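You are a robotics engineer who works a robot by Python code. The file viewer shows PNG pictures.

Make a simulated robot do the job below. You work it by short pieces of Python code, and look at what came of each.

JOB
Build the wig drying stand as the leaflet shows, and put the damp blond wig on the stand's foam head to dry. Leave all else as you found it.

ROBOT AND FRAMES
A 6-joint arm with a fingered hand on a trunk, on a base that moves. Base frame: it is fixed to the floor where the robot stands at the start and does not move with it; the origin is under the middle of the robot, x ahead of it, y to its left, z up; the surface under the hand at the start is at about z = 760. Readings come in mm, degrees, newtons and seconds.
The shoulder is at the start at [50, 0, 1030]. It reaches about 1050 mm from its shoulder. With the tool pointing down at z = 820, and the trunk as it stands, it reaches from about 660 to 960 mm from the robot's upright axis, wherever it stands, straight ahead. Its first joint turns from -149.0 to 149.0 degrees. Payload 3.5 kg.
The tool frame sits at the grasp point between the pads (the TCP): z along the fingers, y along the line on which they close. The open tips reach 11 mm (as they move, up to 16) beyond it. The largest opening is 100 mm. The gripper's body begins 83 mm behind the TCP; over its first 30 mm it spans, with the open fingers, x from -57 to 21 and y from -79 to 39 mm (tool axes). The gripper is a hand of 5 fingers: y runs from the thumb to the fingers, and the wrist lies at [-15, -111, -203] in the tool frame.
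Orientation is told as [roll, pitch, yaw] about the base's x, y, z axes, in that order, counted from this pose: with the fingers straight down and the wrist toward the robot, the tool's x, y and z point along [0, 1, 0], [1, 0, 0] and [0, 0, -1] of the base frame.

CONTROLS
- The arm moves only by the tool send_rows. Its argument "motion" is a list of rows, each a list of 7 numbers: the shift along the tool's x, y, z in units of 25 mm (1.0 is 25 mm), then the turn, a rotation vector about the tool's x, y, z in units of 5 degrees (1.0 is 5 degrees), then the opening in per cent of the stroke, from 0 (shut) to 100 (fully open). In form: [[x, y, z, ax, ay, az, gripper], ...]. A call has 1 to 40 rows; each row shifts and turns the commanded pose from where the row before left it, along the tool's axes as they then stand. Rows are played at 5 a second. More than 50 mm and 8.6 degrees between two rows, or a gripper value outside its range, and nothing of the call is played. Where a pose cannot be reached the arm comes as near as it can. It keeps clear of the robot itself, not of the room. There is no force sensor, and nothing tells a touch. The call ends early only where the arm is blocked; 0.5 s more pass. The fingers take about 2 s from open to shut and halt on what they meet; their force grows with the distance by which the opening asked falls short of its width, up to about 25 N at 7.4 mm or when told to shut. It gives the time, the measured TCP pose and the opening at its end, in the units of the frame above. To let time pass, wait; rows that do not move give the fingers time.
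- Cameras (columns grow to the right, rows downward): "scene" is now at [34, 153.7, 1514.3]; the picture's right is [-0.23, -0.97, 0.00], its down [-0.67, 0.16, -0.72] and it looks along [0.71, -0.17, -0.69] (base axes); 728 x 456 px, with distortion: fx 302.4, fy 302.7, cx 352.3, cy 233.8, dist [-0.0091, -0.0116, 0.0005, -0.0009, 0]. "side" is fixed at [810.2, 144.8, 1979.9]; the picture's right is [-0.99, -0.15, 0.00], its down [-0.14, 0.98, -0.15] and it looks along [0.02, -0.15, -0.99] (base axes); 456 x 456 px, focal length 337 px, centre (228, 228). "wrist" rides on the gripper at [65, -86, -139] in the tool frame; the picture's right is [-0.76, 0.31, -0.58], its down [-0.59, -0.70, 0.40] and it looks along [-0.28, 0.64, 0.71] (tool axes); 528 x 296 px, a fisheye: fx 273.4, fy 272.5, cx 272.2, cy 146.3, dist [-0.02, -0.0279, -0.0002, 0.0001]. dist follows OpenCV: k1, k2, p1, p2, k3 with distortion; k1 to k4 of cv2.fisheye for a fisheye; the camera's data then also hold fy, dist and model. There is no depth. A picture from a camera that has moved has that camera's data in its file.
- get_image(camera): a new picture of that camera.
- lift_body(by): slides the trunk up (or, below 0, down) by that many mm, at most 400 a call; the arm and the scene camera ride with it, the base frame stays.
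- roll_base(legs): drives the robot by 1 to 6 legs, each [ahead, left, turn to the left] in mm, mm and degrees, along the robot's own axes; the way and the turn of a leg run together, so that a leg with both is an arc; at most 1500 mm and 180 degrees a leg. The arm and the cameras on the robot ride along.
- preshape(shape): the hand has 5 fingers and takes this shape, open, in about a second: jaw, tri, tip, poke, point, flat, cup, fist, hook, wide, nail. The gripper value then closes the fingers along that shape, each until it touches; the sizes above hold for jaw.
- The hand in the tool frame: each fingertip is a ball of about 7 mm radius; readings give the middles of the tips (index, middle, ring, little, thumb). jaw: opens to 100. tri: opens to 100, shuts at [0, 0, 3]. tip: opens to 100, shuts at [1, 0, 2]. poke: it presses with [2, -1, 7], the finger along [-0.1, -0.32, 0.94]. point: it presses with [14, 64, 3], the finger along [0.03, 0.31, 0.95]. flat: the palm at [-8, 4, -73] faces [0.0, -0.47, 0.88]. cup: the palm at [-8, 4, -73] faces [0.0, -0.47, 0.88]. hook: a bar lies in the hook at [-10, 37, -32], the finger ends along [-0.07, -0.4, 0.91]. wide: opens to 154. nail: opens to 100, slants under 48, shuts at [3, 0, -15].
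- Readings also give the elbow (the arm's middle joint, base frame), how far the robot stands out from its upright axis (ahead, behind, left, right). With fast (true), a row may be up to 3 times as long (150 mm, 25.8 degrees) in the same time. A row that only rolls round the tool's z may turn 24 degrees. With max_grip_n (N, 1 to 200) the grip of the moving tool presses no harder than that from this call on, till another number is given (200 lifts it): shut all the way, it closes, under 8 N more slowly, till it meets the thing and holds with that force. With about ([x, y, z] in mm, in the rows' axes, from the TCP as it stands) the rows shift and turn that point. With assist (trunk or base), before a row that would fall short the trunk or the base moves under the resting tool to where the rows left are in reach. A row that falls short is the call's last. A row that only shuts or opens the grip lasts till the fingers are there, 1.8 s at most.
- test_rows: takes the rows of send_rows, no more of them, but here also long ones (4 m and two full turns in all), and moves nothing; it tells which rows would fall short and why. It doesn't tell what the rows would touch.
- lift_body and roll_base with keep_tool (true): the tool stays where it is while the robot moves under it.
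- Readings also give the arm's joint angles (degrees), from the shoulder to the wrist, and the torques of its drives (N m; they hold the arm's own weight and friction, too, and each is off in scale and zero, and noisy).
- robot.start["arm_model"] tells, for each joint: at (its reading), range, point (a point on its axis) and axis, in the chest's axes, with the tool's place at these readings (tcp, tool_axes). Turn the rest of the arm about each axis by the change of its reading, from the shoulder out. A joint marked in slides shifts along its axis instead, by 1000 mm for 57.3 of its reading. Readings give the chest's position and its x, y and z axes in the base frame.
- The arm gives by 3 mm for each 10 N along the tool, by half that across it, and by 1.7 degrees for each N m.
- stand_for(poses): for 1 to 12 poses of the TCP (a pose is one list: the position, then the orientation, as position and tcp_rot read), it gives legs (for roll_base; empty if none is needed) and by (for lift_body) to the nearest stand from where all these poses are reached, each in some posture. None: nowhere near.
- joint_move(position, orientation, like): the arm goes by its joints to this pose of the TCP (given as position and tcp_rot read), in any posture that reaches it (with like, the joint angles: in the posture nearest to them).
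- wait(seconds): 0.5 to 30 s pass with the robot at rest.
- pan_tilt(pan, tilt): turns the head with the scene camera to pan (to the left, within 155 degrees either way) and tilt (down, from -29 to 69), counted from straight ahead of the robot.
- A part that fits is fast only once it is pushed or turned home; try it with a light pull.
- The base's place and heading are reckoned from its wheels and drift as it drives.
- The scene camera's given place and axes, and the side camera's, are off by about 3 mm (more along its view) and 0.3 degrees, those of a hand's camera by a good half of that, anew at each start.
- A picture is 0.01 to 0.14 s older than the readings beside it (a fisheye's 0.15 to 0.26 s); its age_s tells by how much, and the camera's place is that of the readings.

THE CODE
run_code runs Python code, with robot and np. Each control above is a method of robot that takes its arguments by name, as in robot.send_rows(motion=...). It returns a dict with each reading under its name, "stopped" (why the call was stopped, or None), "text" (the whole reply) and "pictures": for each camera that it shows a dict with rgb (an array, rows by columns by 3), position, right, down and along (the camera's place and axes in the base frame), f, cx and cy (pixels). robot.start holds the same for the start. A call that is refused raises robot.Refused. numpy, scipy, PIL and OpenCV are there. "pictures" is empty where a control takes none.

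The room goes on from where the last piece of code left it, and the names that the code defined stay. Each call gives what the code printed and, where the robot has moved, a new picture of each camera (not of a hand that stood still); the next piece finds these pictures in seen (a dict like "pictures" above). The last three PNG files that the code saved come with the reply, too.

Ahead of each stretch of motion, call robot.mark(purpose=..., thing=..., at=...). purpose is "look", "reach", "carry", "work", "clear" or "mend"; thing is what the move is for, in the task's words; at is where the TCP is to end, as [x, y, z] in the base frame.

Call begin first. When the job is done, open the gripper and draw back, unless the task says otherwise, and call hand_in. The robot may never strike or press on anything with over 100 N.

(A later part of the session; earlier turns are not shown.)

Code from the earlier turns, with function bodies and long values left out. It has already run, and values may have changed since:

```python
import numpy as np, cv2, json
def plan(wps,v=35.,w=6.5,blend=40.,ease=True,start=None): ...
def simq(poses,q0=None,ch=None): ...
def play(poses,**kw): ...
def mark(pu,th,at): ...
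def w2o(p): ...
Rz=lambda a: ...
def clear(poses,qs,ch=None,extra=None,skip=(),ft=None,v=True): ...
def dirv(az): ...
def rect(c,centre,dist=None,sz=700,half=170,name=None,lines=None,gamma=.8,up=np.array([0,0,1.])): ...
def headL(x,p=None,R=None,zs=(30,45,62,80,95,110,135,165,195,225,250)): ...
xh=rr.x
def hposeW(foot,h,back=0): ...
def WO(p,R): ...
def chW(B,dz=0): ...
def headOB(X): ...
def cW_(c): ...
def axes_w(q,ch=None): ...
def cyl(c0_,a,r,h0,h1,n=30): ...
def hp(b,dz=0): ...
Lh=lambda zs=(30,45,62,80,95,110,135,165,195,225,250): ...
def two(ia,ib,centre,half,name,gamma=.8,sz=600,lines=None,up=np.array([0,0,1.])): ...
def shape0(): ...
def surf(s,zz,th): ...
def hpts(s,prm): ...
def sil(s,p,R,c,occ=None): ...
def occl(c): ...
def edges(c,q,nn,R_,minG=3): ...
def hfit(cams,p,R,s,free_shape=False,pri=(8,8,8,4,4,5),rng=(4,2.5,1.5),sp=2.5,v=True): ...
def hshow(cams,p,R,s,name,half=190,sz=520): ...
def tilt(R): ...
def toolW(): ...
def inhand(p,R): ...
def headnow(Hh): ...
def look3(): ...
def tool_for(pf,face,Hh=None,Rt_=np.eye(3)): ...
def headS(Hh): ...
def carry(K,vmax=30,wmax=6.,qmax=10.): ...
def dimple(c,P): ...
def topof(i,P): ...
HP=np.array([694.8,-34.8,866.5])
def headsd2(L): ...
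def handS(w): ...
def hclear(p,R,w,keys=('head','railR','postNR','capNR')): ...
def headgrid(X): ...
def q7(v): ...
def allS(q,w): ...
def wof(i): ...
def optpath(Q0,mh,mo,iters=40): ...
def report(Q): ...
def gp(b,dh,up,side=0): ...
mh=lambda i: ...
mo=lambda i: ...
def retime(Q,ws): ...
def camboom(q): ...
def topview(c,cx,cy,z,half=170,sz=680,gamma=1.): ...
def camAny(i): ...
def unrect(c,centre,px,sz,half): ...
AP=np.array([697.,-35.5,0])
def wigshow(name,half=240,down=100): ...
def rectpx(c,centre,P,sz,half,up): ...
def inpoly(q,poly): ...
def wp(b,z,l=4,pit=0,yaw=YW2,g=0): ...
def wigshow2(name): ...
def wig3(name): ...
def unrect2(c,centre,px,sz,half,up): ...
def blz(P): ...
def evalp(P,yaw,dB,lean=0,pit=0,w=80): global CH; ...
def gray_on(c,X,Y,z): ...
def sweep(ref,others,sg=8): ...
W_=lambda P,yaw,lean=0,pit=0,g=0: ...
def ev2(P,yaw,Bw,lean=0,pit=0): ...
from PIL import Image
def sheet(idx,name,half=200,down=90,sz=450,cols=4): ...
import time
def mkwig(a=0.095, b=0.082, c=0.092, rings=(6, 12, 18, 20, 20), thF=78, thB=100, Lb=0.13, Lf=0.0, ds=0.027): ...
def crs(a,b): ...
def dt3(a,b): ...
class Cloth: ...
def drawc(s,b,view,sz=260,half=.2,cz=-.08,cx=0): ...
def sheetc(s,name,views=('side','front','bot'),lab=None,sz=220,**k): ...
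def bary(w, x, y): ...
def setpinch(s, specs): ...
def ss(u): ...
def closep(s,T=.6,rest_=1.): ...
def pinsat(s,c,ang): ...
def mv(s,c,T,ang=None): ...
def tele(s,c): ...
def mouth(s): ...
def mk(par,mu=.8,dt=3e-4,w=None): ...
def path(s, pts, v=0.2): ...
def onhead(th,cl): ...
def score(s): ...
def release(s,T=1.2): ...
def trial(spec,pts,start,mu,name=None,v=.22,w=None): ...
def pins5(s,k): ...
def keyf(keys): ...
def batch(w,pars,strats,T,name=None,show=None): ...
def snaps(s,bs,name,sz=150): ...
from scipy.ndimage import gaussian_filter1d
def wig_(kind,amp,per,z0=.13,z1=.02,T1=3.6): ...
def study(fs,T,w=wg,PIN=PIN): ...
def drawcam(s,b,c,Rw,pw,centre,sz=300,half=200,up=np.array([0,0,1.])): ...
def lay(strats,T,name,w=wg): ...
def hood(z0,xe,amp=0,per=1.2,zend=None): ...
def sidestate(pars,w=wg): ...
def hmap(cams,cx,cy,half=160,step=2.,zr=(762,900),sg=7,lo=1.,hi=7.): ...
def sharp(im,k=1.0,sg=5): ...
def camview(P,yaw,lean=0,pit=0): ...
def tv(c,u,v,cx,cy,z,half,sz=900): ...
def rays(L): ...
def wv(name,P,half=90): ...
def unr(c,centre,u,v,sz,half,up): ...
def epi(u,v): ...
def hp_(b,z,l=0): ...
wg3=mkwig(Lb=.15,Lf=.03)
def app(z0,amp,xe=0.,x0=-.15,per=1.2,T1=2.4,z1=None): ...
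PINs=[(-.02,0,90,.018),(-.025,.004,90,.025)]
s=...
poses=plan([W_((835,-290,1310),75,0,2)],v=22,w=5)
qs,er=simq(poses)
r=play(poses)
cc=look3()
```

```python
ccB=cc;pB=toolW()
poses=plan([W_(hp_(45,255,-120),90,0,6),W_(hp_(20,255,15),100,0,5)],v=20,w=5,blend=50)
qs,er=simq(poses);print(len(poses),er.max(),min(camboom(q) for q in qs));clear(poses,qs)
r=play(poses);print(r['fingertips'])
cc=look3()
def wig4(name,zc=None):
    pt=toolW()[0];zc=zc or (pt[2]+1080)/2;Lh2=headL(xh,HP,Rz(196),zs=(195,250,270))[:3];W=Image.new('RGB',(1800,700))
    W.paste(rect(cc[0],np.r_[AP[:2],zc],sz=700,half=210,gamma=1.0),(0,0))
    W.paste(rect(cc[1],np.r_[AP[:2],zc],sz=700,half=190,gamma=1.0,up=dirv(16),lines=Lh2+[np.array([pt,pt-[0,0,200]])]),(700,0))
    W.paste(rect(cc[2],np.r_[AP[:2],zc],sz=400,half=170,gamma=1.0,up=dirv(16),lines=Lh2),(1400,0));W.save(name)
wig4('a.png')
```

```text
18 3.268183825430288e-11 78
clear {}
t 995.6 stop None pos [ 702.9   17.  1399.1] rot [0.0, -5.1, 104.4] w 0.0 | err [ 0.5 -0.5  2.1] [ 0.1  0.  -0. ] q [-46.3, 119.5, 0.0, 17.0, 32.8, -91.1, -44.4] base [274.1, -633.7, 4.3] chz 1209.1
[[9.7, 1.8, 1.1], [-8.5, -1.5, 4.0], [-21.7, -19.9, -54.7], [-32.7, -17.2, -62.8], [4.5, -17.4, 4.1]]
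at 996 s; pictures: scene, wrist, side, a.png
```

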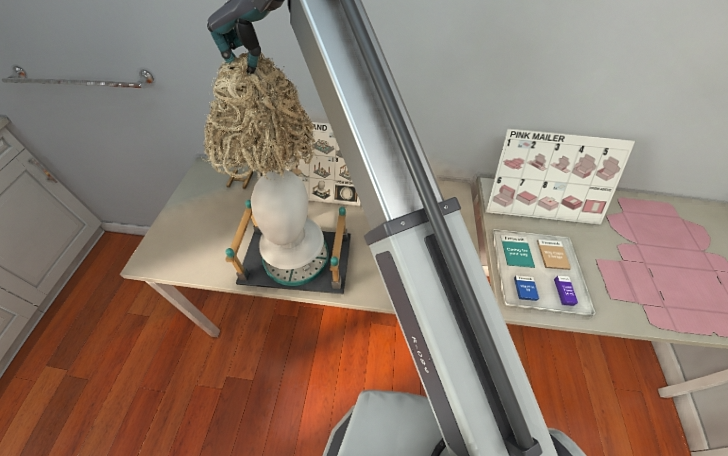

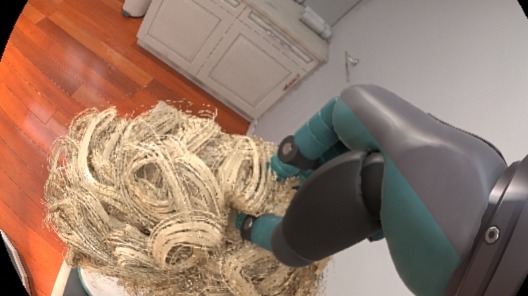

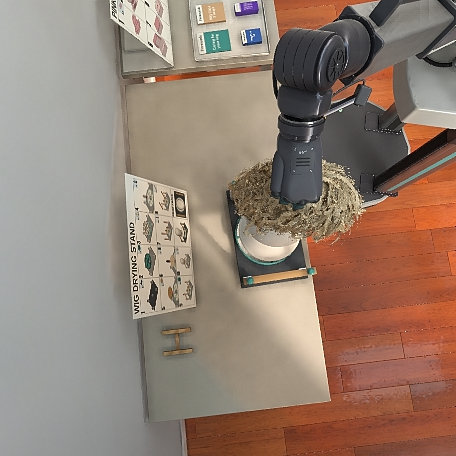

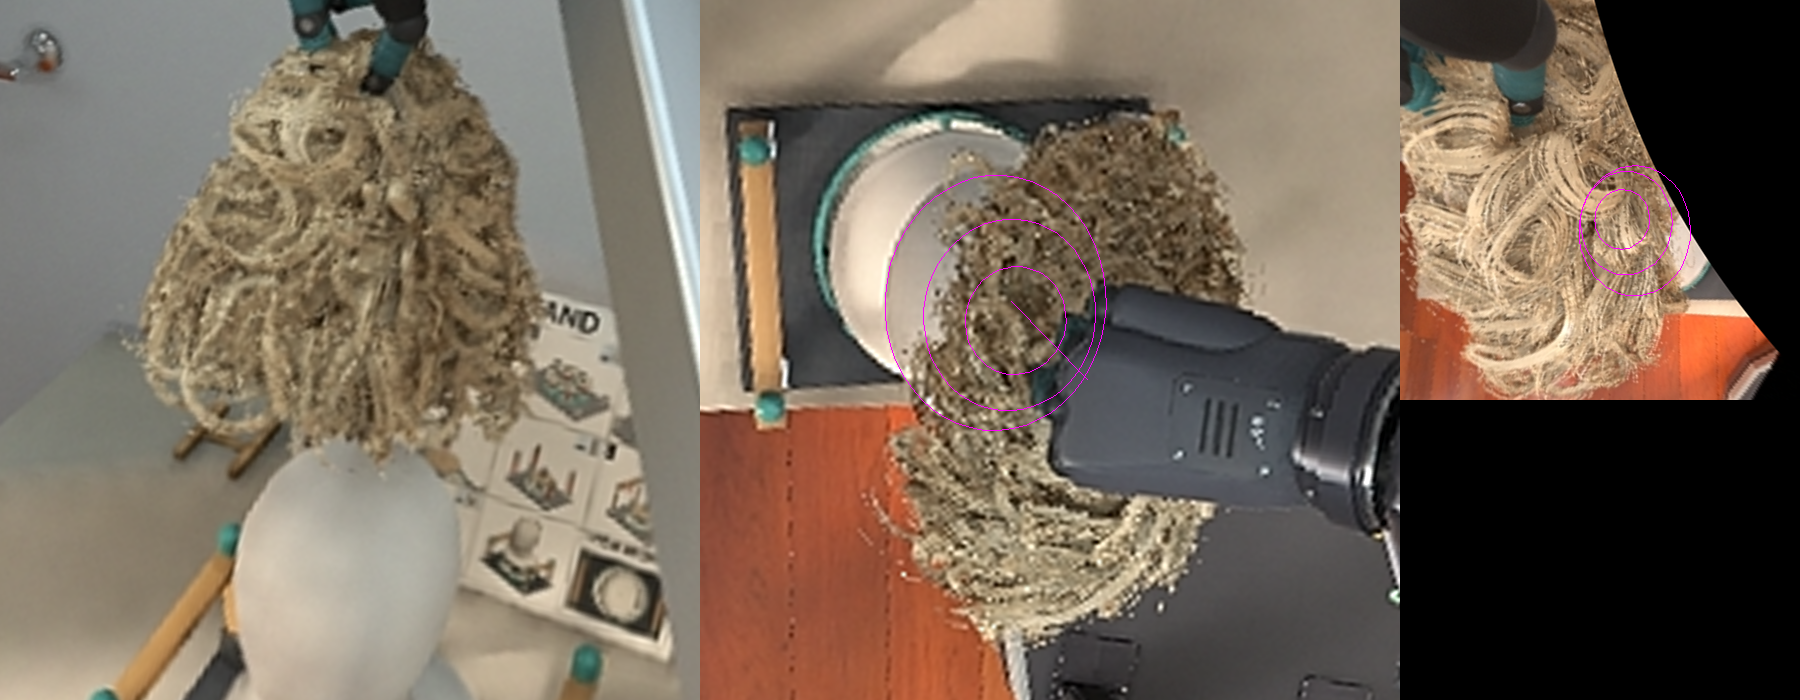

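```python
ccC=cc
poses=plan([W_(hp_(15,150,16),106,0,5)],v=11,w=4)
qs,er=simq(poses);print(len(poses),er.max(),min(camboom(q) for q in qs));clear(poses,qs)
r=play(poses);print(r['fingertips'])
cc=look3();wig4('a.png',zc=1170)
```

```text
12 8.059697387970227e-12 77
clear {}
t 1001.8 stop None pos [ 697.2   15.2 1292.2] rot [-0.3, -4.9, 110.4] w 0.0 | err [-0.2 -1.4  0.2] [ 0.  -0.3 -0.1] q [-46.2, 112.1, 0.0, 14.7, 35.2, -88.0, -53.2] base [274.1, -633.7, 4.3] chz 1209.1
[[9.7, 1.8, 1.1], [-7.8, -1.4, 3.1], [-21.7, -19.9, -54.7], [-32.7, -17.2, -62.8], [4.5, -17.4, 4.1]]
at 1002 s; pictures: scene, wrist, side, a.png
```

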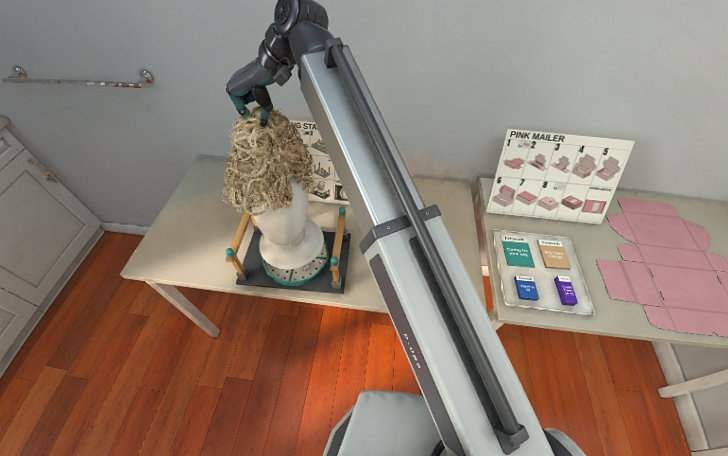

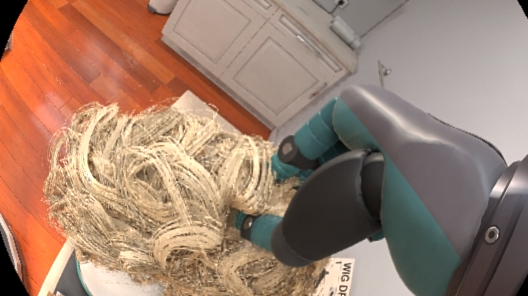

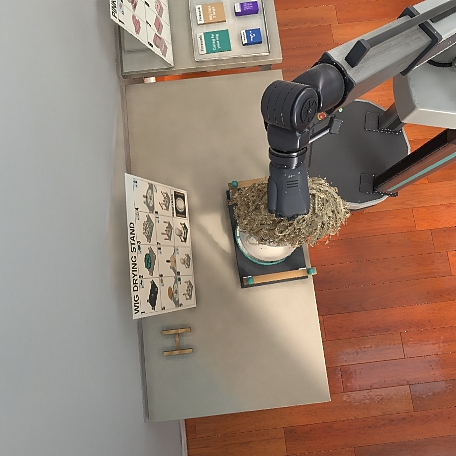

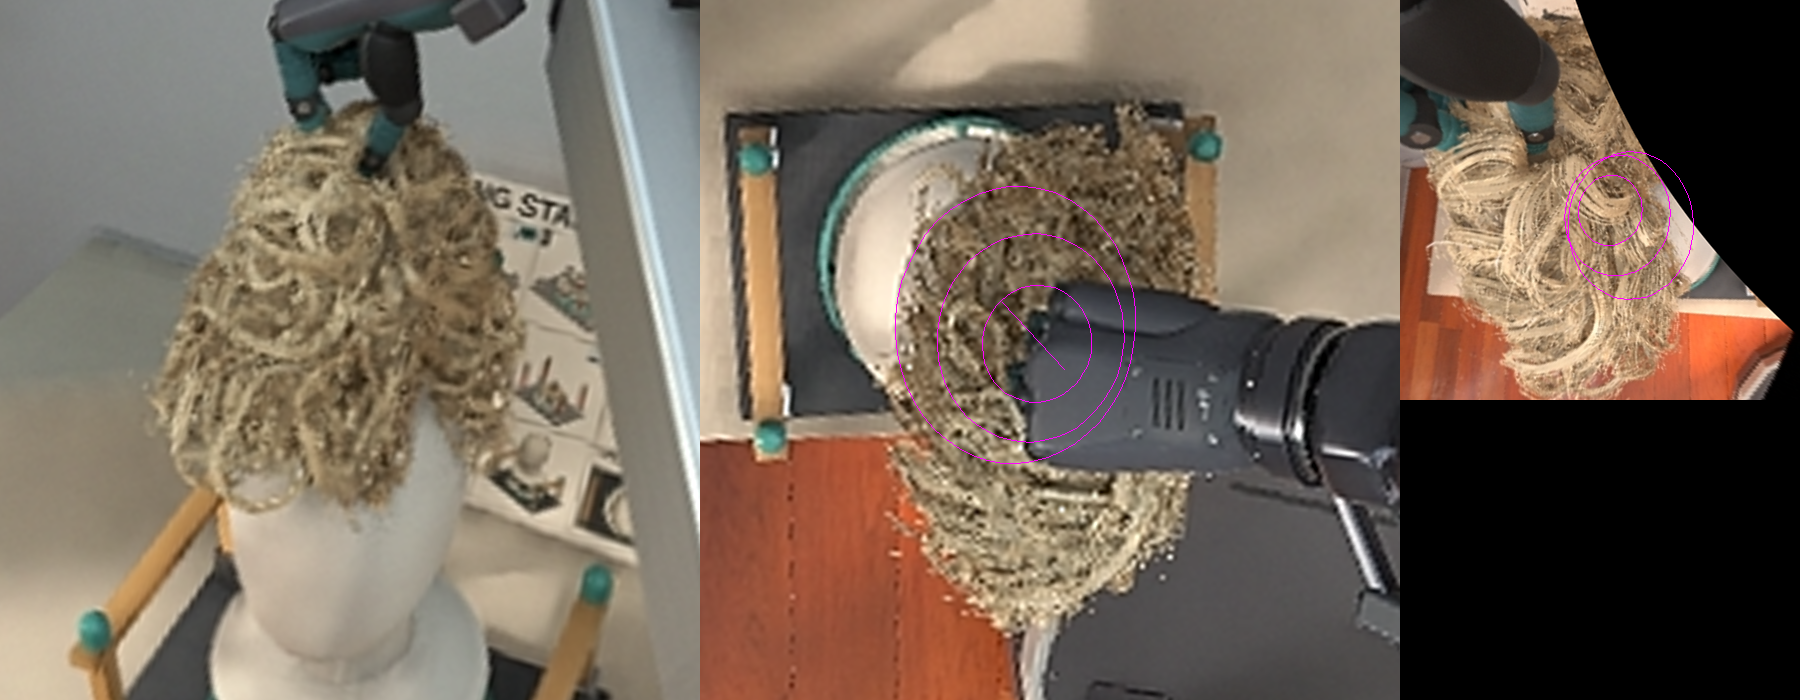

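```python
ccD=cc
poses=plan([W_(hp_(-14,128,14),106,0,4),W_(hp_(38,100,13),106,0,3),W_(hp_(10,80,12),106,0,2)],v=12,w=4,blend=12)
qs,er=simq(poses);print(len(poses),er.max(),min(camboom(q) for q in qs));clear(poses,qs)
r=play(poses);print(r['fingertips'])
cc=look3();wig4('a.png',zc=1130)
```

```text
13 7.61766664019587e-12 77
clear {}
t 1005.5 stop None pos [ 693.3   11.9 1222.2] rot [0.0, -2.2, 110.6] w 0.0 | err [-0.8  0.8  0.2] [0.2 0.1 0.2] q [-46.9, 107.4, 0.0, 13.4, 33.1, -85.5, -55.4] base [274.1, -633.7, 4.3] chz 1209.1
[[9.7, 1.8, 1.1], [-7.8, -1.4, 3.1], [-21.7, -19.9, -54.7], [-32.7, -17.2, -62.8], [4.5, -17.4, 4.1]]
at 1006 s; pictures: scene, wrist, side, a.png
```

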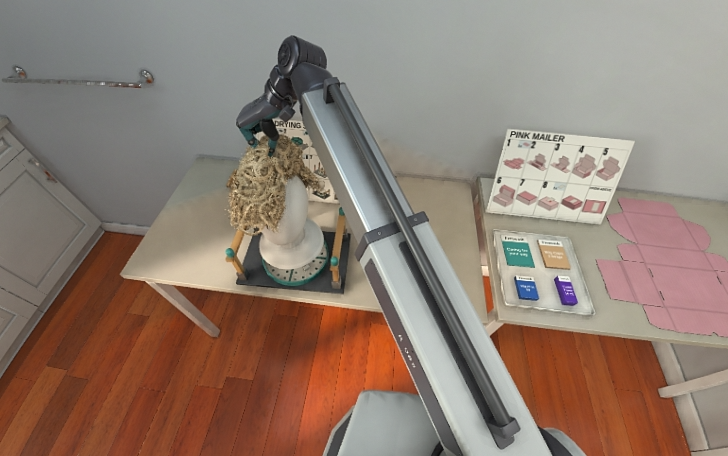

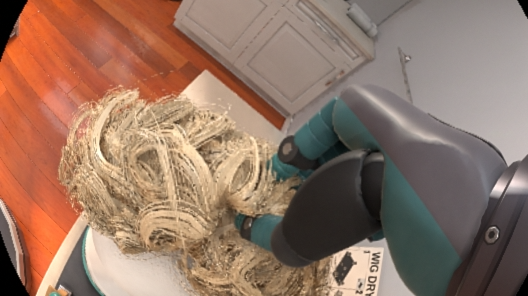

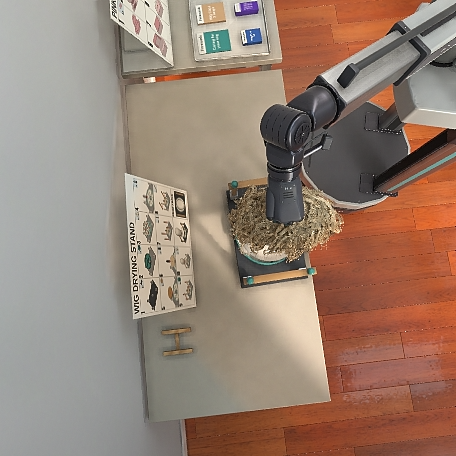

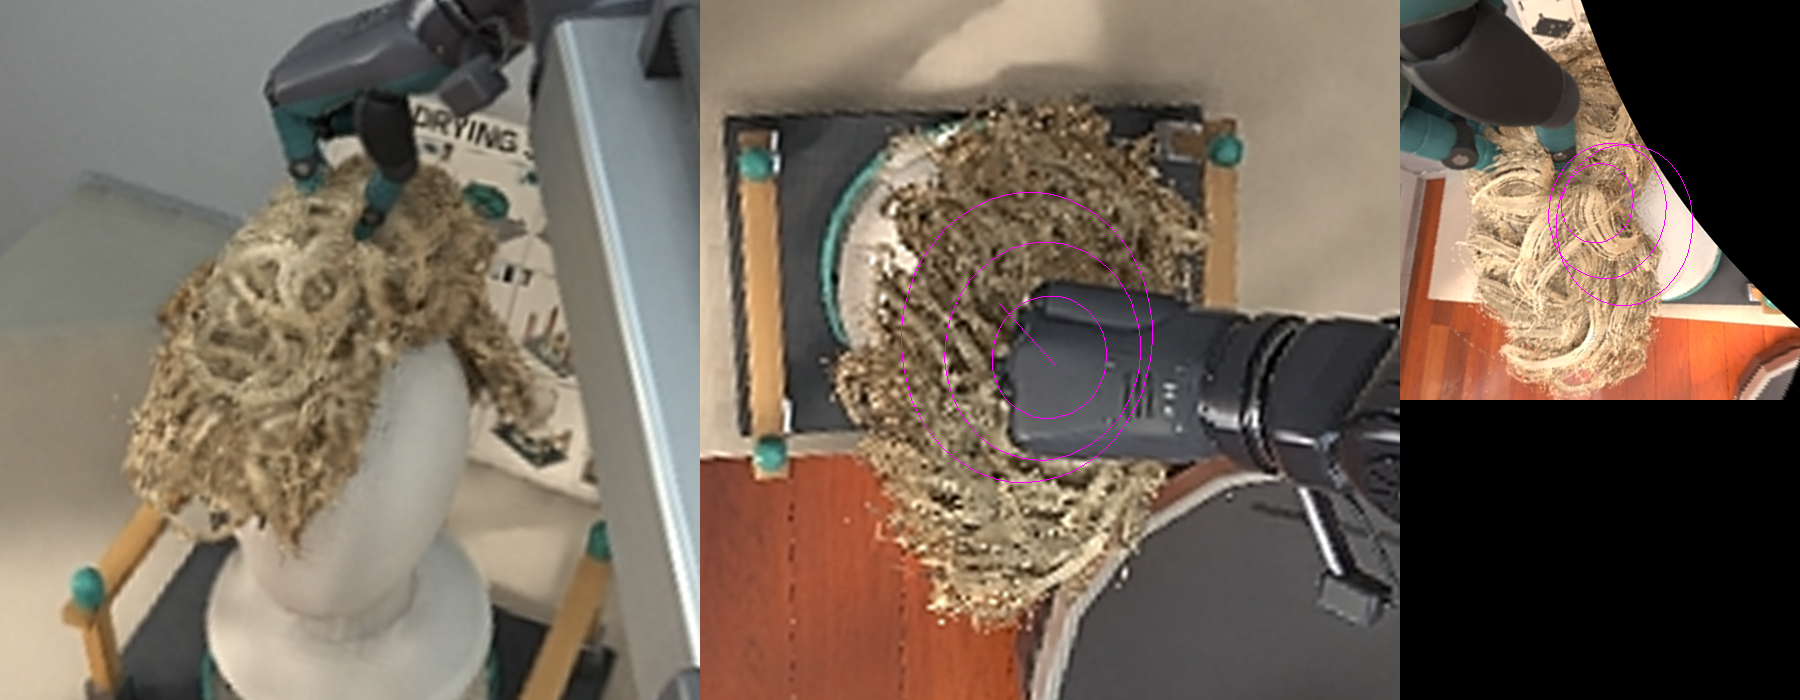

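```python
ccE=cc
wg4=mkwig(Lb=.14,Lf=.03);wg5=mkwig(rings=(20,20,20,20,20),Lb=.14,Lf=.03)
def pleat(w,specs,Ds):
    s=Cloth(w,Ds,[.5]*len(Ds),ke=700,dt=3.5e-4);setpinch(s,specs);V=w['V'];wt=(np.exp(-((V[:,0]+.015)/.025)**2)*(V[:,1]>.03)*(np.arange(len(V))<w['nc'])).astype(np.float32);wt/=wt.sum()
    n=int(.6/s.dt)
    for i in range(n):
        u=i/(n-1);s.U[1]-=wt[:,None]*(.5*np.sin(np.pi*u)*s.dt/s.m)*(s.X[1]>-.005);s.step((s.Wp,s.P0+(s.P1-s.P0)*ss(u),1))
    s.c=s.c0.copy();s.ang=np.zeros(s.B);s.run(1.3,lambda u:(s.Wp,s.P1,1));return s
specs=[(-.02,y,90,h) for y in (-.006,0,.006) for h in (.018,.026)]
ims=[];SS=[]
for w in (wg4,wg5):
    for D in (3e-4,1e-3):
        s=pleat(w,specs,[D]*6);SS.append(s);ims.append(sheetc(s,None,views=('bot',),sz=150,half=.16,lab=[f'{D:.0e} y{p[1]} h{p[3]}' for p in specs]))
W=Image.new('RGB',(1800,300))
for i,im in enumerate(ims):W.paste(im,((i%2)*900,(i//2)*150))
W.save('a.png')
```

```text
at 1006 s; pictures: a.png
```

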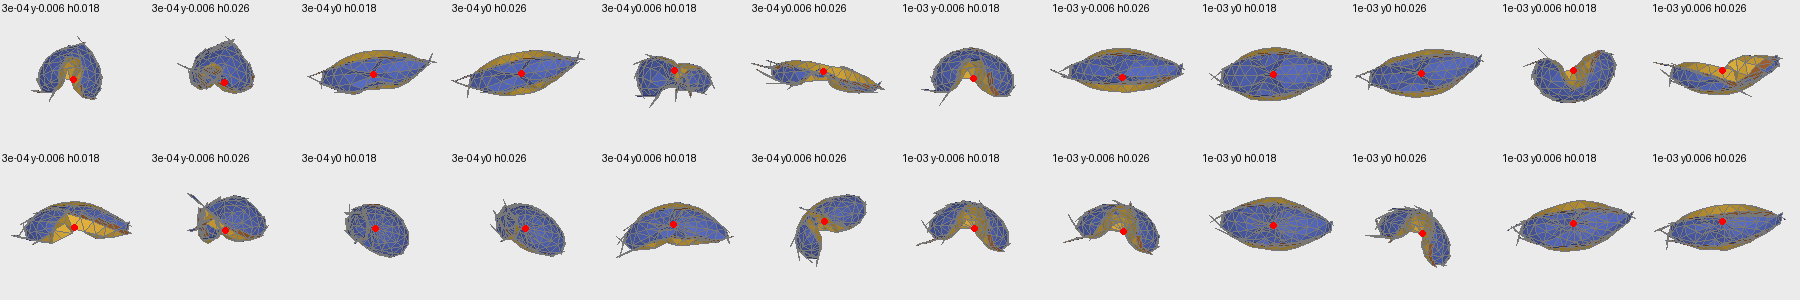

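```python
def pins6(s,k):
    r=s.rel;cr,sr=np.cos(np.radians(k[5])),np.sin(np.radians(k[5]));y=cr*r[1]-sr*r[2];z=sr*r[1]+cr*r[2];ca,sa=np.cos(np.radians(k[3])),np.sin(np.radians(k[3]));cy,sy=np.cos(np.radians(k[4])),np.sin(np.radians(k[4]));x=ca*r[0]+sa*z;z=-sa*r[0]+ca*z
    return (k[:3,None]+np.stack([cy*x-sy*y,sy*x+cy*y,z])).astype(np.float32)
def kf(pts,v=.1):
    K=np.array([list(k)+[0]*(6-len(k)) for k in pts],float);K[:,:3]/=1000;T=np.r_[0,np.cumsum(np.maximum(np.maximum(np.linalg.norm(np.diff(K[:,:3],axis=0),axis=1)/v,np.abs(np.diff(K[:,3:],axis=0)).max(1)/60),.05))]
    return K,T
def runfrom(states,strs,mu=.5,rel=True):
    # states: list of (cloth,b) on one mesh
    w=states[0][0].w;cb=[(n,st) for n in strs for st in states];s=Cloth(w,[st[0].D[st[1]] for _,st in cb],np.ones(len(cb))*mu,ke=700,dt=4e-4)
    g=lambda a:np.stack([getattr(st[0],a)[...,st[1]] for _,st in cb],-1);s.X=g('X').copy();s.Wp=g('Wp');s.rel=g('rel');s.c=g('c');T=max(k[1][-1] for k in strs.values())+.2;ts=np.linspace(0,T,int(T/.002)+1)
    TR=np.stack([gaussian_filter1d(np.stack([np.interp(ts,strs[n][1],strs[n][0][:,j]) for j in range(6)]),40,axis=1,mode='nearest') for n,_ in cb],2);tele(s,TR[:3,0].T);s.head=True;s.floor=-.38;X0=s.X.copy()
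    s.run(T,lambda u:(s.Wp,pins6(s,TR[:,int(round(u*(len(ts)-1)))]),1));X1=s.X.copy();s1=score(s).reshape(len(strs),-1);s.run(1.);sc=score(s).reshape(len(strs),-1)
    for n,a,b in zip(strs,s1,sc):print(f'{n:10s} held',a,' free',b,' mean',int(b.mean()))
    s.snap=[X0,X1,s.X.copy()];s.lab=[n for n,_ in cb];return s
A4=[(SS[0],0),(SS[0],5),(SS[1],0)];A5=[(SS[2],0),(SS[2],4),(SS[3],0),(SS[3],1)]
done=[(-15,-16,230),(-15,-16,150),(14,-14,128),(-38,-13,100),(-10,-12,80)]
strs={'plain':kf(done+[(0,0,4)]),
 'R50':kf(done+[(-10,50,130),(-10,55,80),(0,0,20),(0,0,4)]),
 'R80':kf(done+[(-10,30,130),(-10,80,110),(-10,75,50),(0,0,20),(0,0,4)]),
 'R70low':kf(done+[(-10,70,70),(-10,60,30),(0,0,20),(0,0,4)]),
 'Rroll':kf(done+[(-10,40,140,0,0,-30),(-10,70,100,0,0,-35),(-10,55,40,0,0,-35),(0,0,20),(0,0,4)]),
 'behind':kf(done+[(-30,10,150),(-100,20,110),(-80,15,50),(0,0,20),(0,0,4)]),
 'front':kf(done+[(10,10,150),(80,20,120),(70,15,60),(0,0,20),(0,0,4)]),
 'orbit':kf(done+[(50*np.cos(a),10+50*np.sin(a),110-70*a/9.5) for a in np.arange(0,9.6,.8)]+[(0,0,15),(0,0,4)],v=.16)}
t=time.time();s4=runfrom(A4,strs);print(time.time()-t);snaps(s4,range(12),'a.png')
```

```text
plain      held [49 27 49]  free [0 0 0]  mean 0
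R50        held [30 11 59]  free [29  0 44]  mean 24
R80        held [27 16 45]  free [34  0 33]  mean 22
R70low     held [45 24 48]  free [0 0 0]  mean 0
Rroll      held [42 11 51]  free [ 0  0 52]  mean 17
behind     held [36 14 32]  free [0 0 0]  mean 0
front      held [18 20 16]  free [17  0 17]  mean 11
orbit      held [44 33 47]  free [46  0  0]  mean 15
39.85465598106384
at 1006 s; pictures: a.png
```

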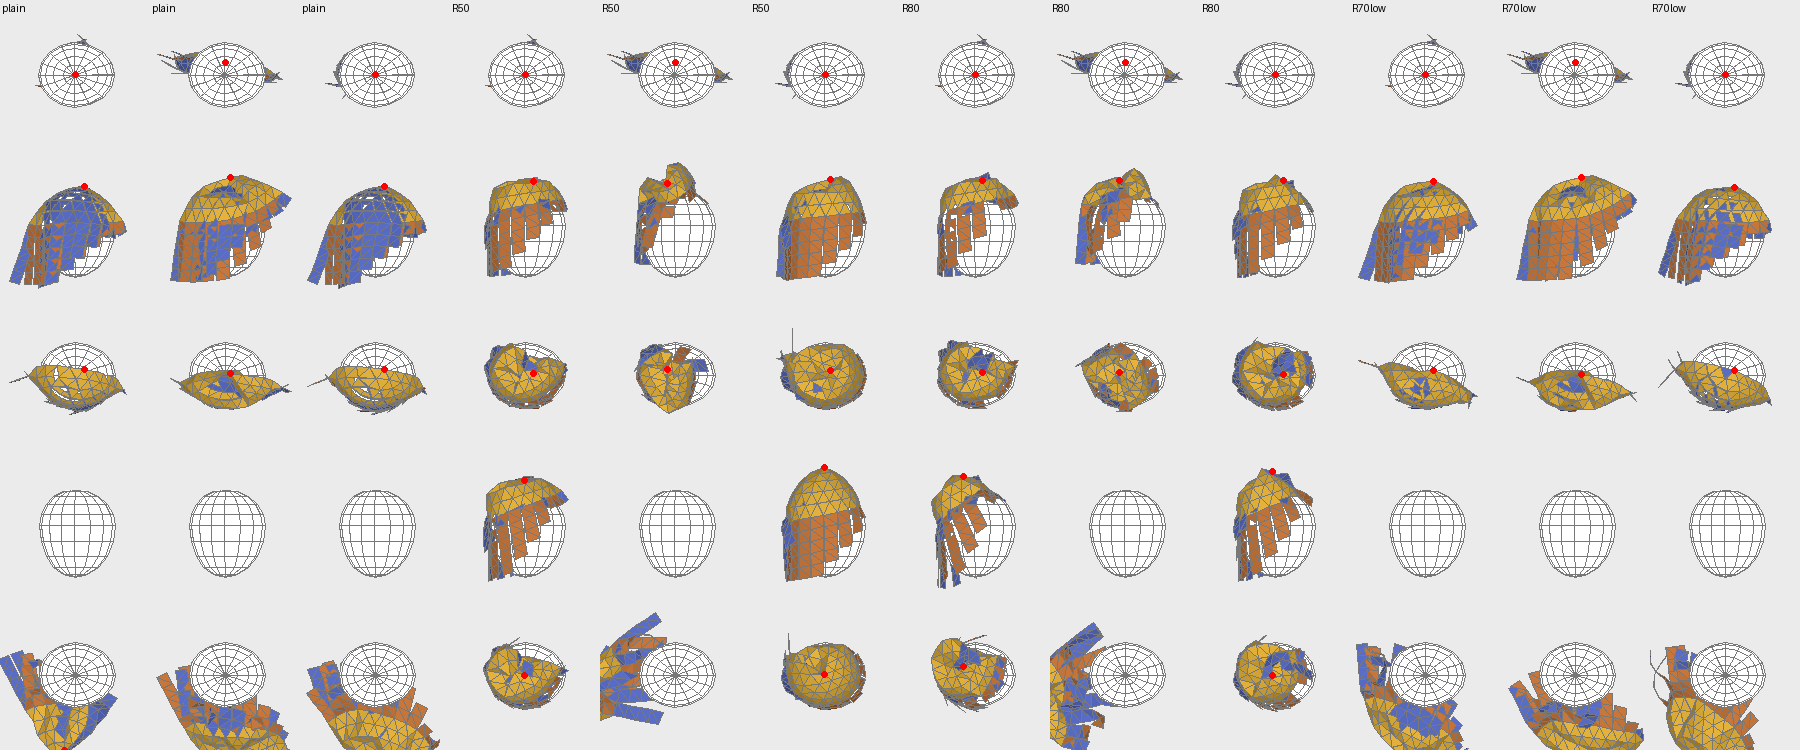

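```python
t=time.time();s5=runfrom(A5,strs);print(time.time()-t);snaps(s5,range(12),'c.png')
```

```text
plain      held [43 78 43 42]  free [  0 100   0   0]  mean 25
R50        held [80 67 47 46]  free [100 100   0   0]  mean 50
R80        held [51 66 41 31]  free [47 79  0  0]  mean 31
R70low     held [41 69 42 47]  free [ 32 100   0   0]  mean 33
Rroll      held [82 66 47 44]  free [ 98 100   0   0]  mean 49
behind     held [31 64 49 28]  free [61 98  0  0]  mean 39
front      held [33 68 44 46]  free [ 30 100   0   0]  mean 32
orbit      held [49 67 45 44]  free [ 38 100   0   0]  mean 34
54.39681124687195
at 1006 s; pictures: c.png
```

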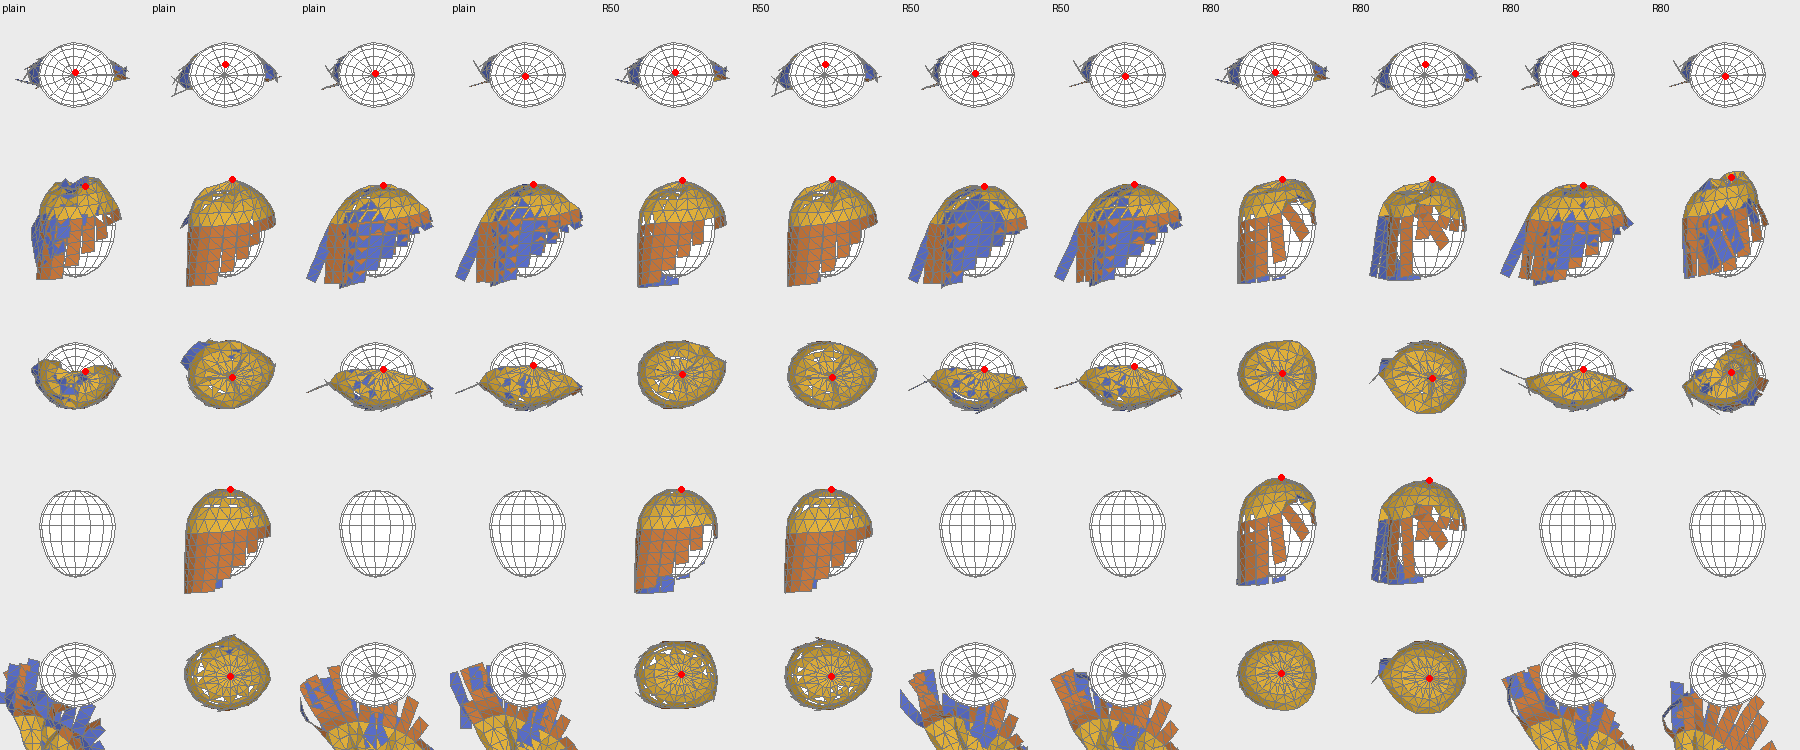

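```python
def sway(y0,z0=220,z1=60,n=3,amp=35,y1=None,roll=0,x0=-10):
    y1=y0*.5 if y1 is None else y1;P=[(x0,y0,250,0,0,roll)]
    for i in range(2*n):
        u=(i+.5)/(2*n);P.append((x0+amp*(-1)**i,y0+(y1-y0)*max(0,(u-.5)*2),z0+(z1-z0)*u,0,0,roll))
    return kf(P+[(0,0,25),(0,0,4)],v=.15)
strs2={'y15':sway(15),'y30':sway(30),'y45':sway(45),'y30str':kf([(-10,30,250),(-10,30,90),(0,0,20),(0,0,4)]),
 'y30beh':kf([(-190,30,190),(-190,30,160),(-30,30,140),(10,25,100),(-20,15,60),(0,0,20),(0,0,4)],v=.13),
 'y30fro':kf([(190,30,240),(190,30,200),(10,30,170),(-30,25,100),(10,15,60),(0,0,20),(0,0,4)],v=.13),
 'y30r+':sway(30,roll=35),'y30r-':sway(30,roll=-35)}
t=time.time();s4=runfrom(A4,strs2,mu=.45);print(time.time()-t)
```

```text
y15        held [34 37 49]  free [0 0 0]  mean 0
y30        held [42 49 42]  free [0 0 0]  mean 0
y45        held [89 49 77]  free [100   0 100]  mean 66
y30str     held [33 41 52]  free [ 0  0 52]  mean 17
y30beh     held [52 23 55]  free [45  0  0]  mean 15
y30fro     held [70 49 61]  free [78  0 74]  mean 50
y30r+      held [36 49 56]  free [ 0  0 45]  mean 15
y30r-      held [43 39 31]  free [ 0  0 22]  mean 7
32.61518931388855
at 1006 s; pictures: none, as the robot has not moved
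```

```python
t=time.time();s5=runfrom(A5,strs2,mu=.45);print(time.time()-t);snaps(s5,range(4,16),'c.png')
```

```text
y15        held [39 70 44 44]  free [ 34 100   0   0]  mean 33
y30        held [77 69 44 45]  free [ 93 100   0   0]  mean 48
y45        held [43 43 47 14]  free [0 0 0 0]  mean 0
y30str     held [21 68 42 43]  free [ 20 100   0   0]  mean 30
y30beh     held [53 69 20 13]  free [44 96  0  0]  mean 35
y30fro     held [43 51 14 33]  free [78 43  8  0]  mean 32
y30r+      held [81 53 43 41]  free [100  52   0   0]  mean 38
y30r-      held [23 70 43 41]  free [ 29 100   0   0]  mean 32
42.91263937950134
at 1006 s; pictures: c.png
```

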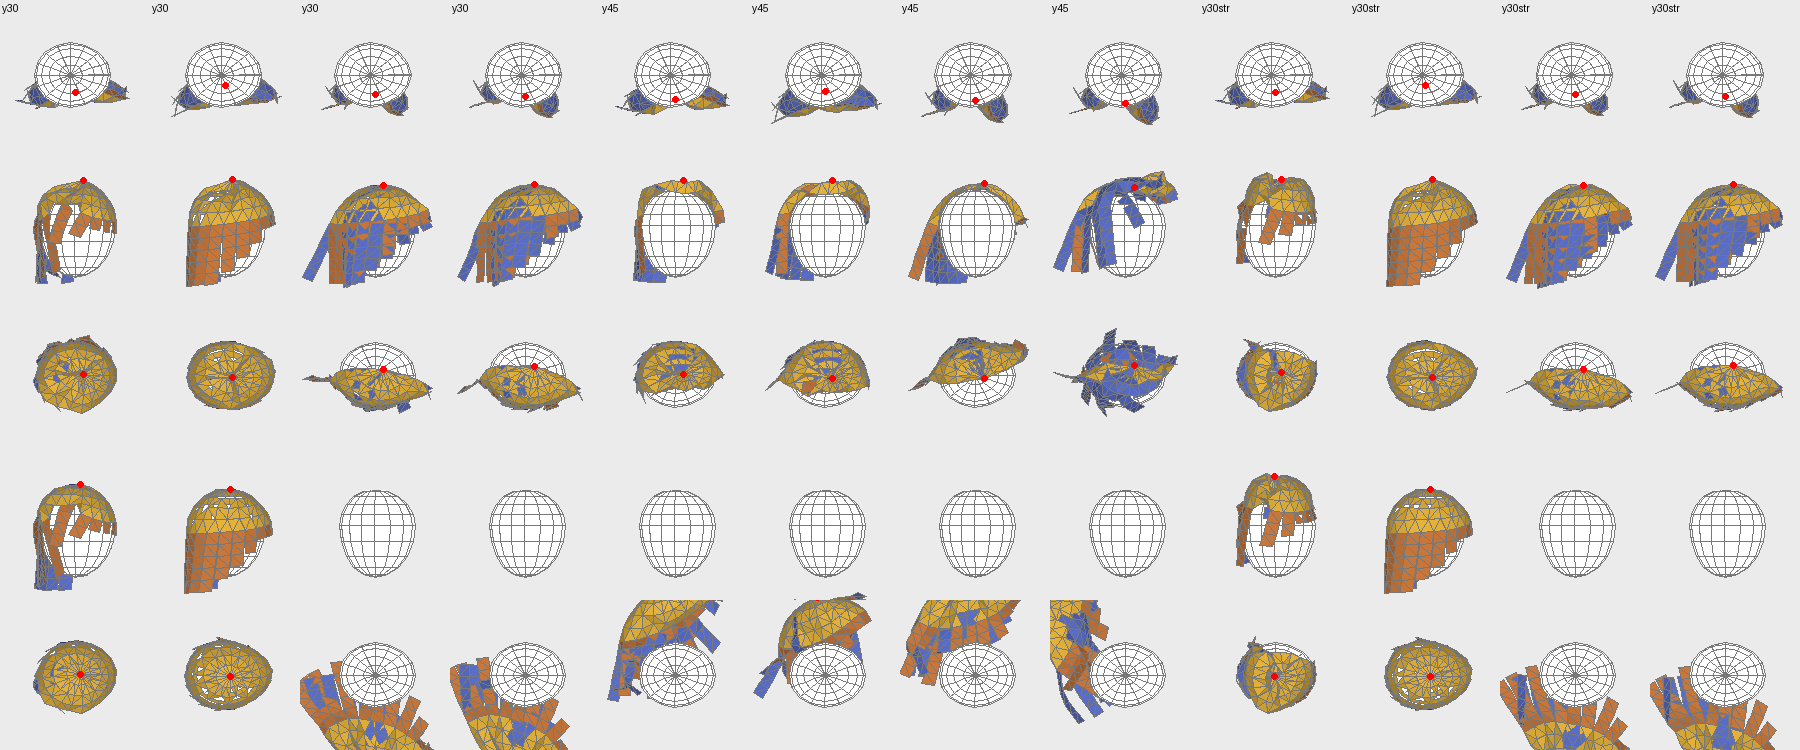

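```python
mark('work','wig: work its cap over the foam head',w2o(hp_(0,10)))
poses=plan([W_(hp_(10,135,-10),105,0,4),W_(hp_(10,150,-48),104,0,6)],v=12,w=4,blend=20)
qs,er=simq(poses);print(len(poses),er.max(),min(camboom(q) for q in qs));clear(poses,qs)
r=play(poses);print(r['fingertips'])
cc=look3();wig4('a.png',zc=1170)
```

```text
10 3.6905071541690536e-11 74
clear {}
t 1008.4 stop None pos [ 714.6  -44.7 1293.2] rot [0.0, -5.8, 108.4] w 0.0 | err [-0.4  0.4  1.2] [-0.2 -0.1 -0. ] q [-41.5, 113.2, 0.0, 12.6, 37.1, -89.8, -54.6] base [274.1, -633.7, 4.3] chz 1209.1
[[9.7, 1.8, 1.1], [-7.8, -1.4, 3.1], [-21.7, -19.9, -54.7], [-32.7, -17.2, -62.8], [4.5, -17.4, 4.1]]
at 1008 s; pictures: scene, wrist, side, a.png
```

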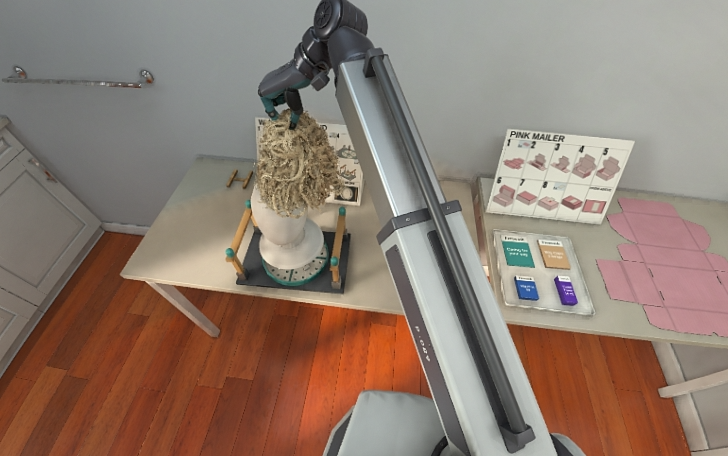

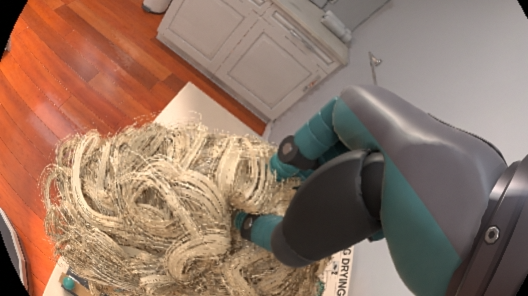

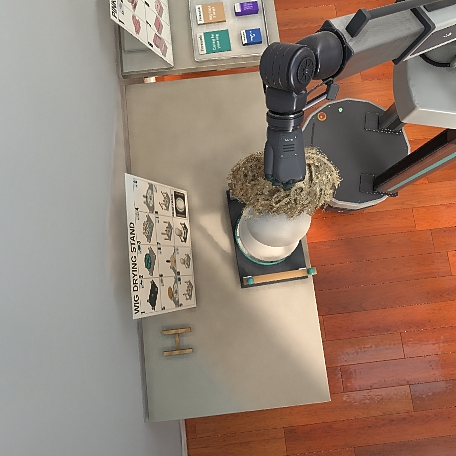

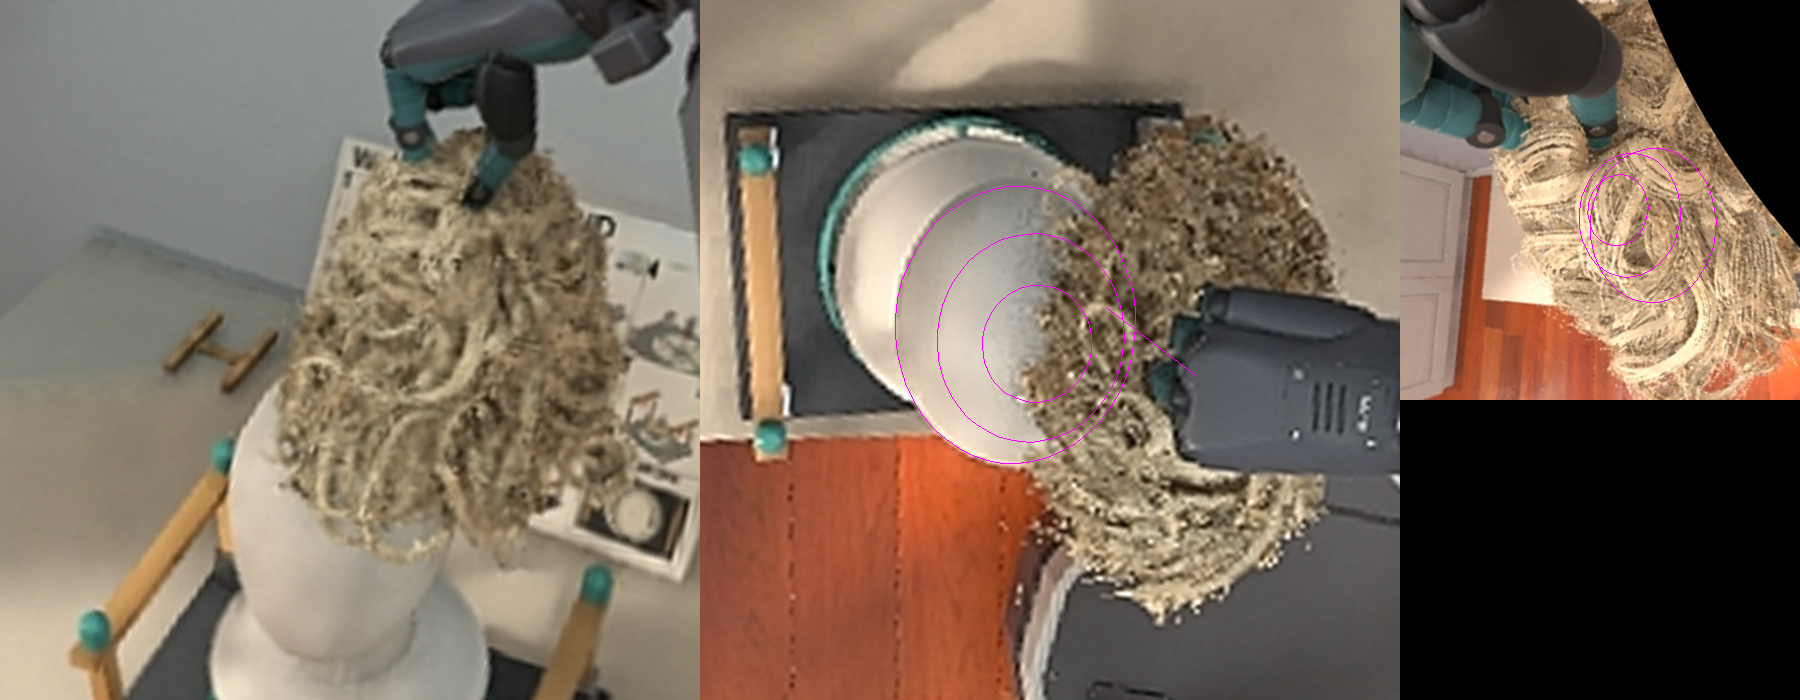

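```python
ccF=cc
import inspect
src=inspect.getsource(mkwig).replace('def mkwig(','def mkwigB(').replace('np.clip((u-.12)/.6,0,1)','np.clip((u-.5)/.35,0,1)');exec(src)
wg6=mkwigB(Lb=.13,Lf=.035);wg7=mkwigB(rings=(20,20,20,20,20),Lb=.13,Lf=.035)
specs=[(-.02,y,90,h) for y in (-.008,-.003,.004) for h in (.017,.024)]
ims=[];SS=[]
for w in (wg6,wg7):
    for D in (1.5e-4,5e-4):
        s=pleat(w,specs,[D]*6);SS.append(s);ims.append(sheetc(s,None,views=('bot','side'),sz=150,half=.17,lab=[f'{D:.0e} y{p[1]} h{p[3]}' for p in specs]))
W=Image.new('RGB',(1800,600))
for i,im in enumerate(ims):W.paste(im,((i%2)*900,(i//2)*300))
W.save('a.png')
```

```text
at 1008 s; pictures: a.png
```

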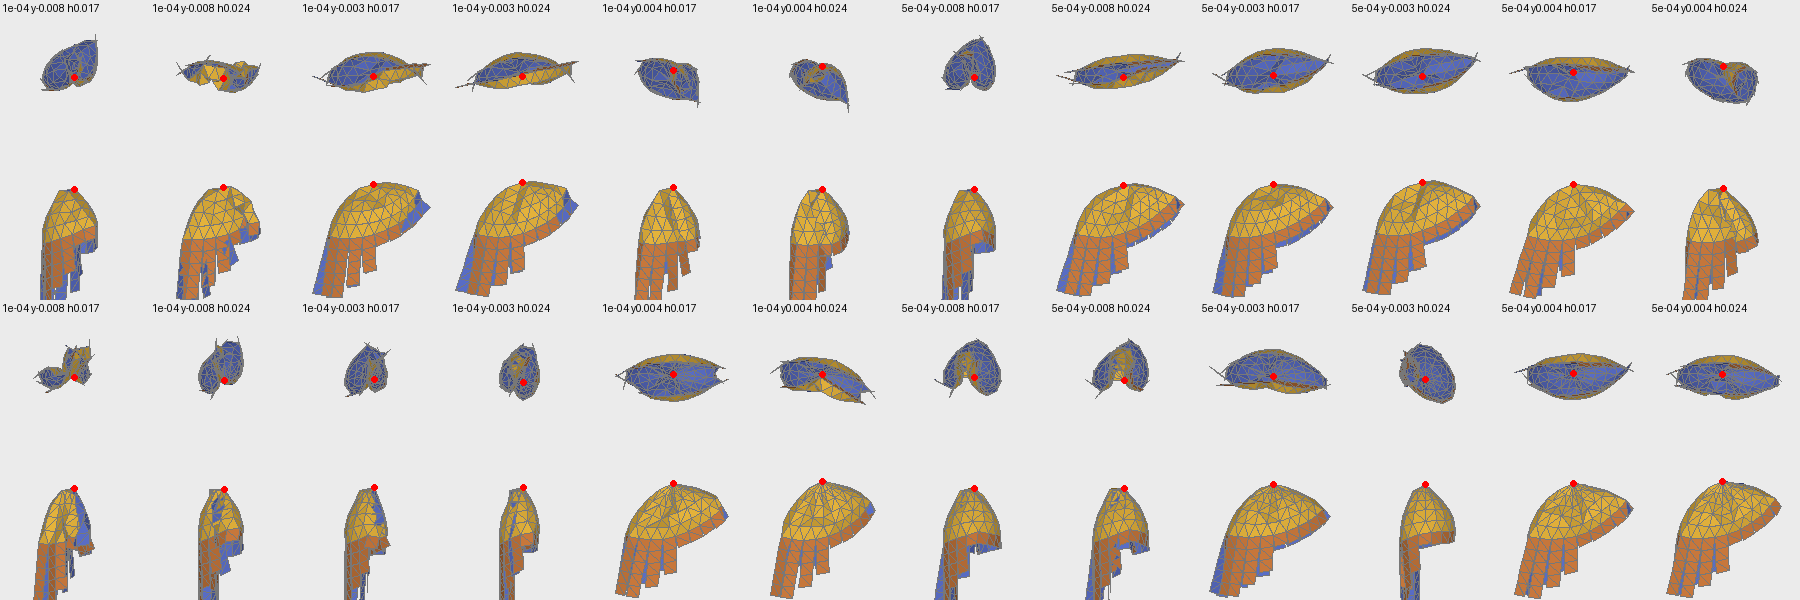

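```python
B6=[(SS[0],2),(SS[1],1),(SS[1],2),(SS[1],3)];B7=[(SS[2],5),(SS[3],2),(SS[3],5),(SS[2],4)]
strs3={}
for y in (-16,0,12,24):
    strs3[f'top{y}']=kf([(-15,y,240),(-15,y,150),(14,y,128),(-38,y,100),(-10,y*.8,80),(0,0,20),(0,0,4)],v=.11)
for y in (-10,3,16,28):
    strs3[f'beh{y}']=kf([(-170,y,170),(-150,y,120),(-10,y,85),(0,y*.3,30),(0,0,4)],v=.11)
t=time.time();s6=runfrom(B6,strs3,mu=.45);print(time.time()-t)
t=time.time();s7=runfrom(B7,strs3,mu=.45);print(time.time()-t)
```

```text
top-16     held [32 35 74 64]  free [ 34  30 100 100]  mean 66
top0       held [48 66 74 63]  free [ 48 100 100 100]  mean 87
top12      held [36 63 74 63]  free [ 46 100 100 100]  mean 86
top24      held [42 44 74 67]  free [ 37   0 100 100]  mean 59
beh-10     held [48 34 73 65]  free [ 38  30  94 100]  mean 65
beh3       held [45 39 77 61]  free [ 37  30 100  95]  mean 65
beh16      held [24 12 74 64]  free [ 20   0 100 100]  mean 55
beh28      held [20 37 73 62]  free [  0   0 100 100]  mean 50
23.293678045272827
top-16     held [49 74 57 84]  free [ 44 100 100 100]  mean 86
top0       held [47 77 57 81]  free [ 47 100 100 100]  mean 86
top12      held [62 77 57 82]  free [ 92 100 100 100]  mean 98
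top24      held [66 76 61 83]  free [ 95 100  92 100]  mean 96
beh-10     held [24 75 56 79]  free [ 24  97 100 100]  mean 80
beh3       held [31 82 54 81]  free [ 23 100 100 100]  mean 80
beh16      held [25 84 63 84]  free [ 19 100  93 100]  mean 78
beh28      held [23 83 59 72]  free [ 94 100  91  96]  mean 95
37.67993640899658
at 1008 s; pictures: none, as the robot has not moved
```

```python
poses=plan([W_(hp_(15,195,-35),105,0,6),W_(hp_(15,190,-12),106,0,7),W_(hp_(15,160,-12),106,0,7),W_(hp_(-12,140,-12),106,0,6),W_(hp_(36,117,-12),106,0,5),W_(hp_(10,98,-11),106,0,5)],v=12,w=4,blend=12)
qs,er=simq(poses);print(len(poses),er.max(),min(camboom(q) for q in qs));clear(poses,qs)
r=play(poses);print(r['fingertips'])
cc=look3();wig4('a.png',zc=1140)
```

```text
20 1.0363648233553164e-10 72
clear {}
t 1016.2 stop None pos [ 700.6   -9.4 1239.8] rot [0.2, -5.0, 110.3] w 0.0 | err [-1.5  1.  -0.2] [-0.1  0.2 -0.1] q [-44.5, 108.6, 0.0, 12.7, 36.2, -86.2, -56.3] base [274.1, -633.7, 4.3] chz 1209.1
[[9.7, 1.8, 1.1], [-7.8, -1.4, 3.1], [-21.7, -19.9, -54.7], [-32.7, -17.2, -62.8], [4.5, -17.4, 4.1]]
at 1016 s; pictures: scene, wrist, side, a.png
```

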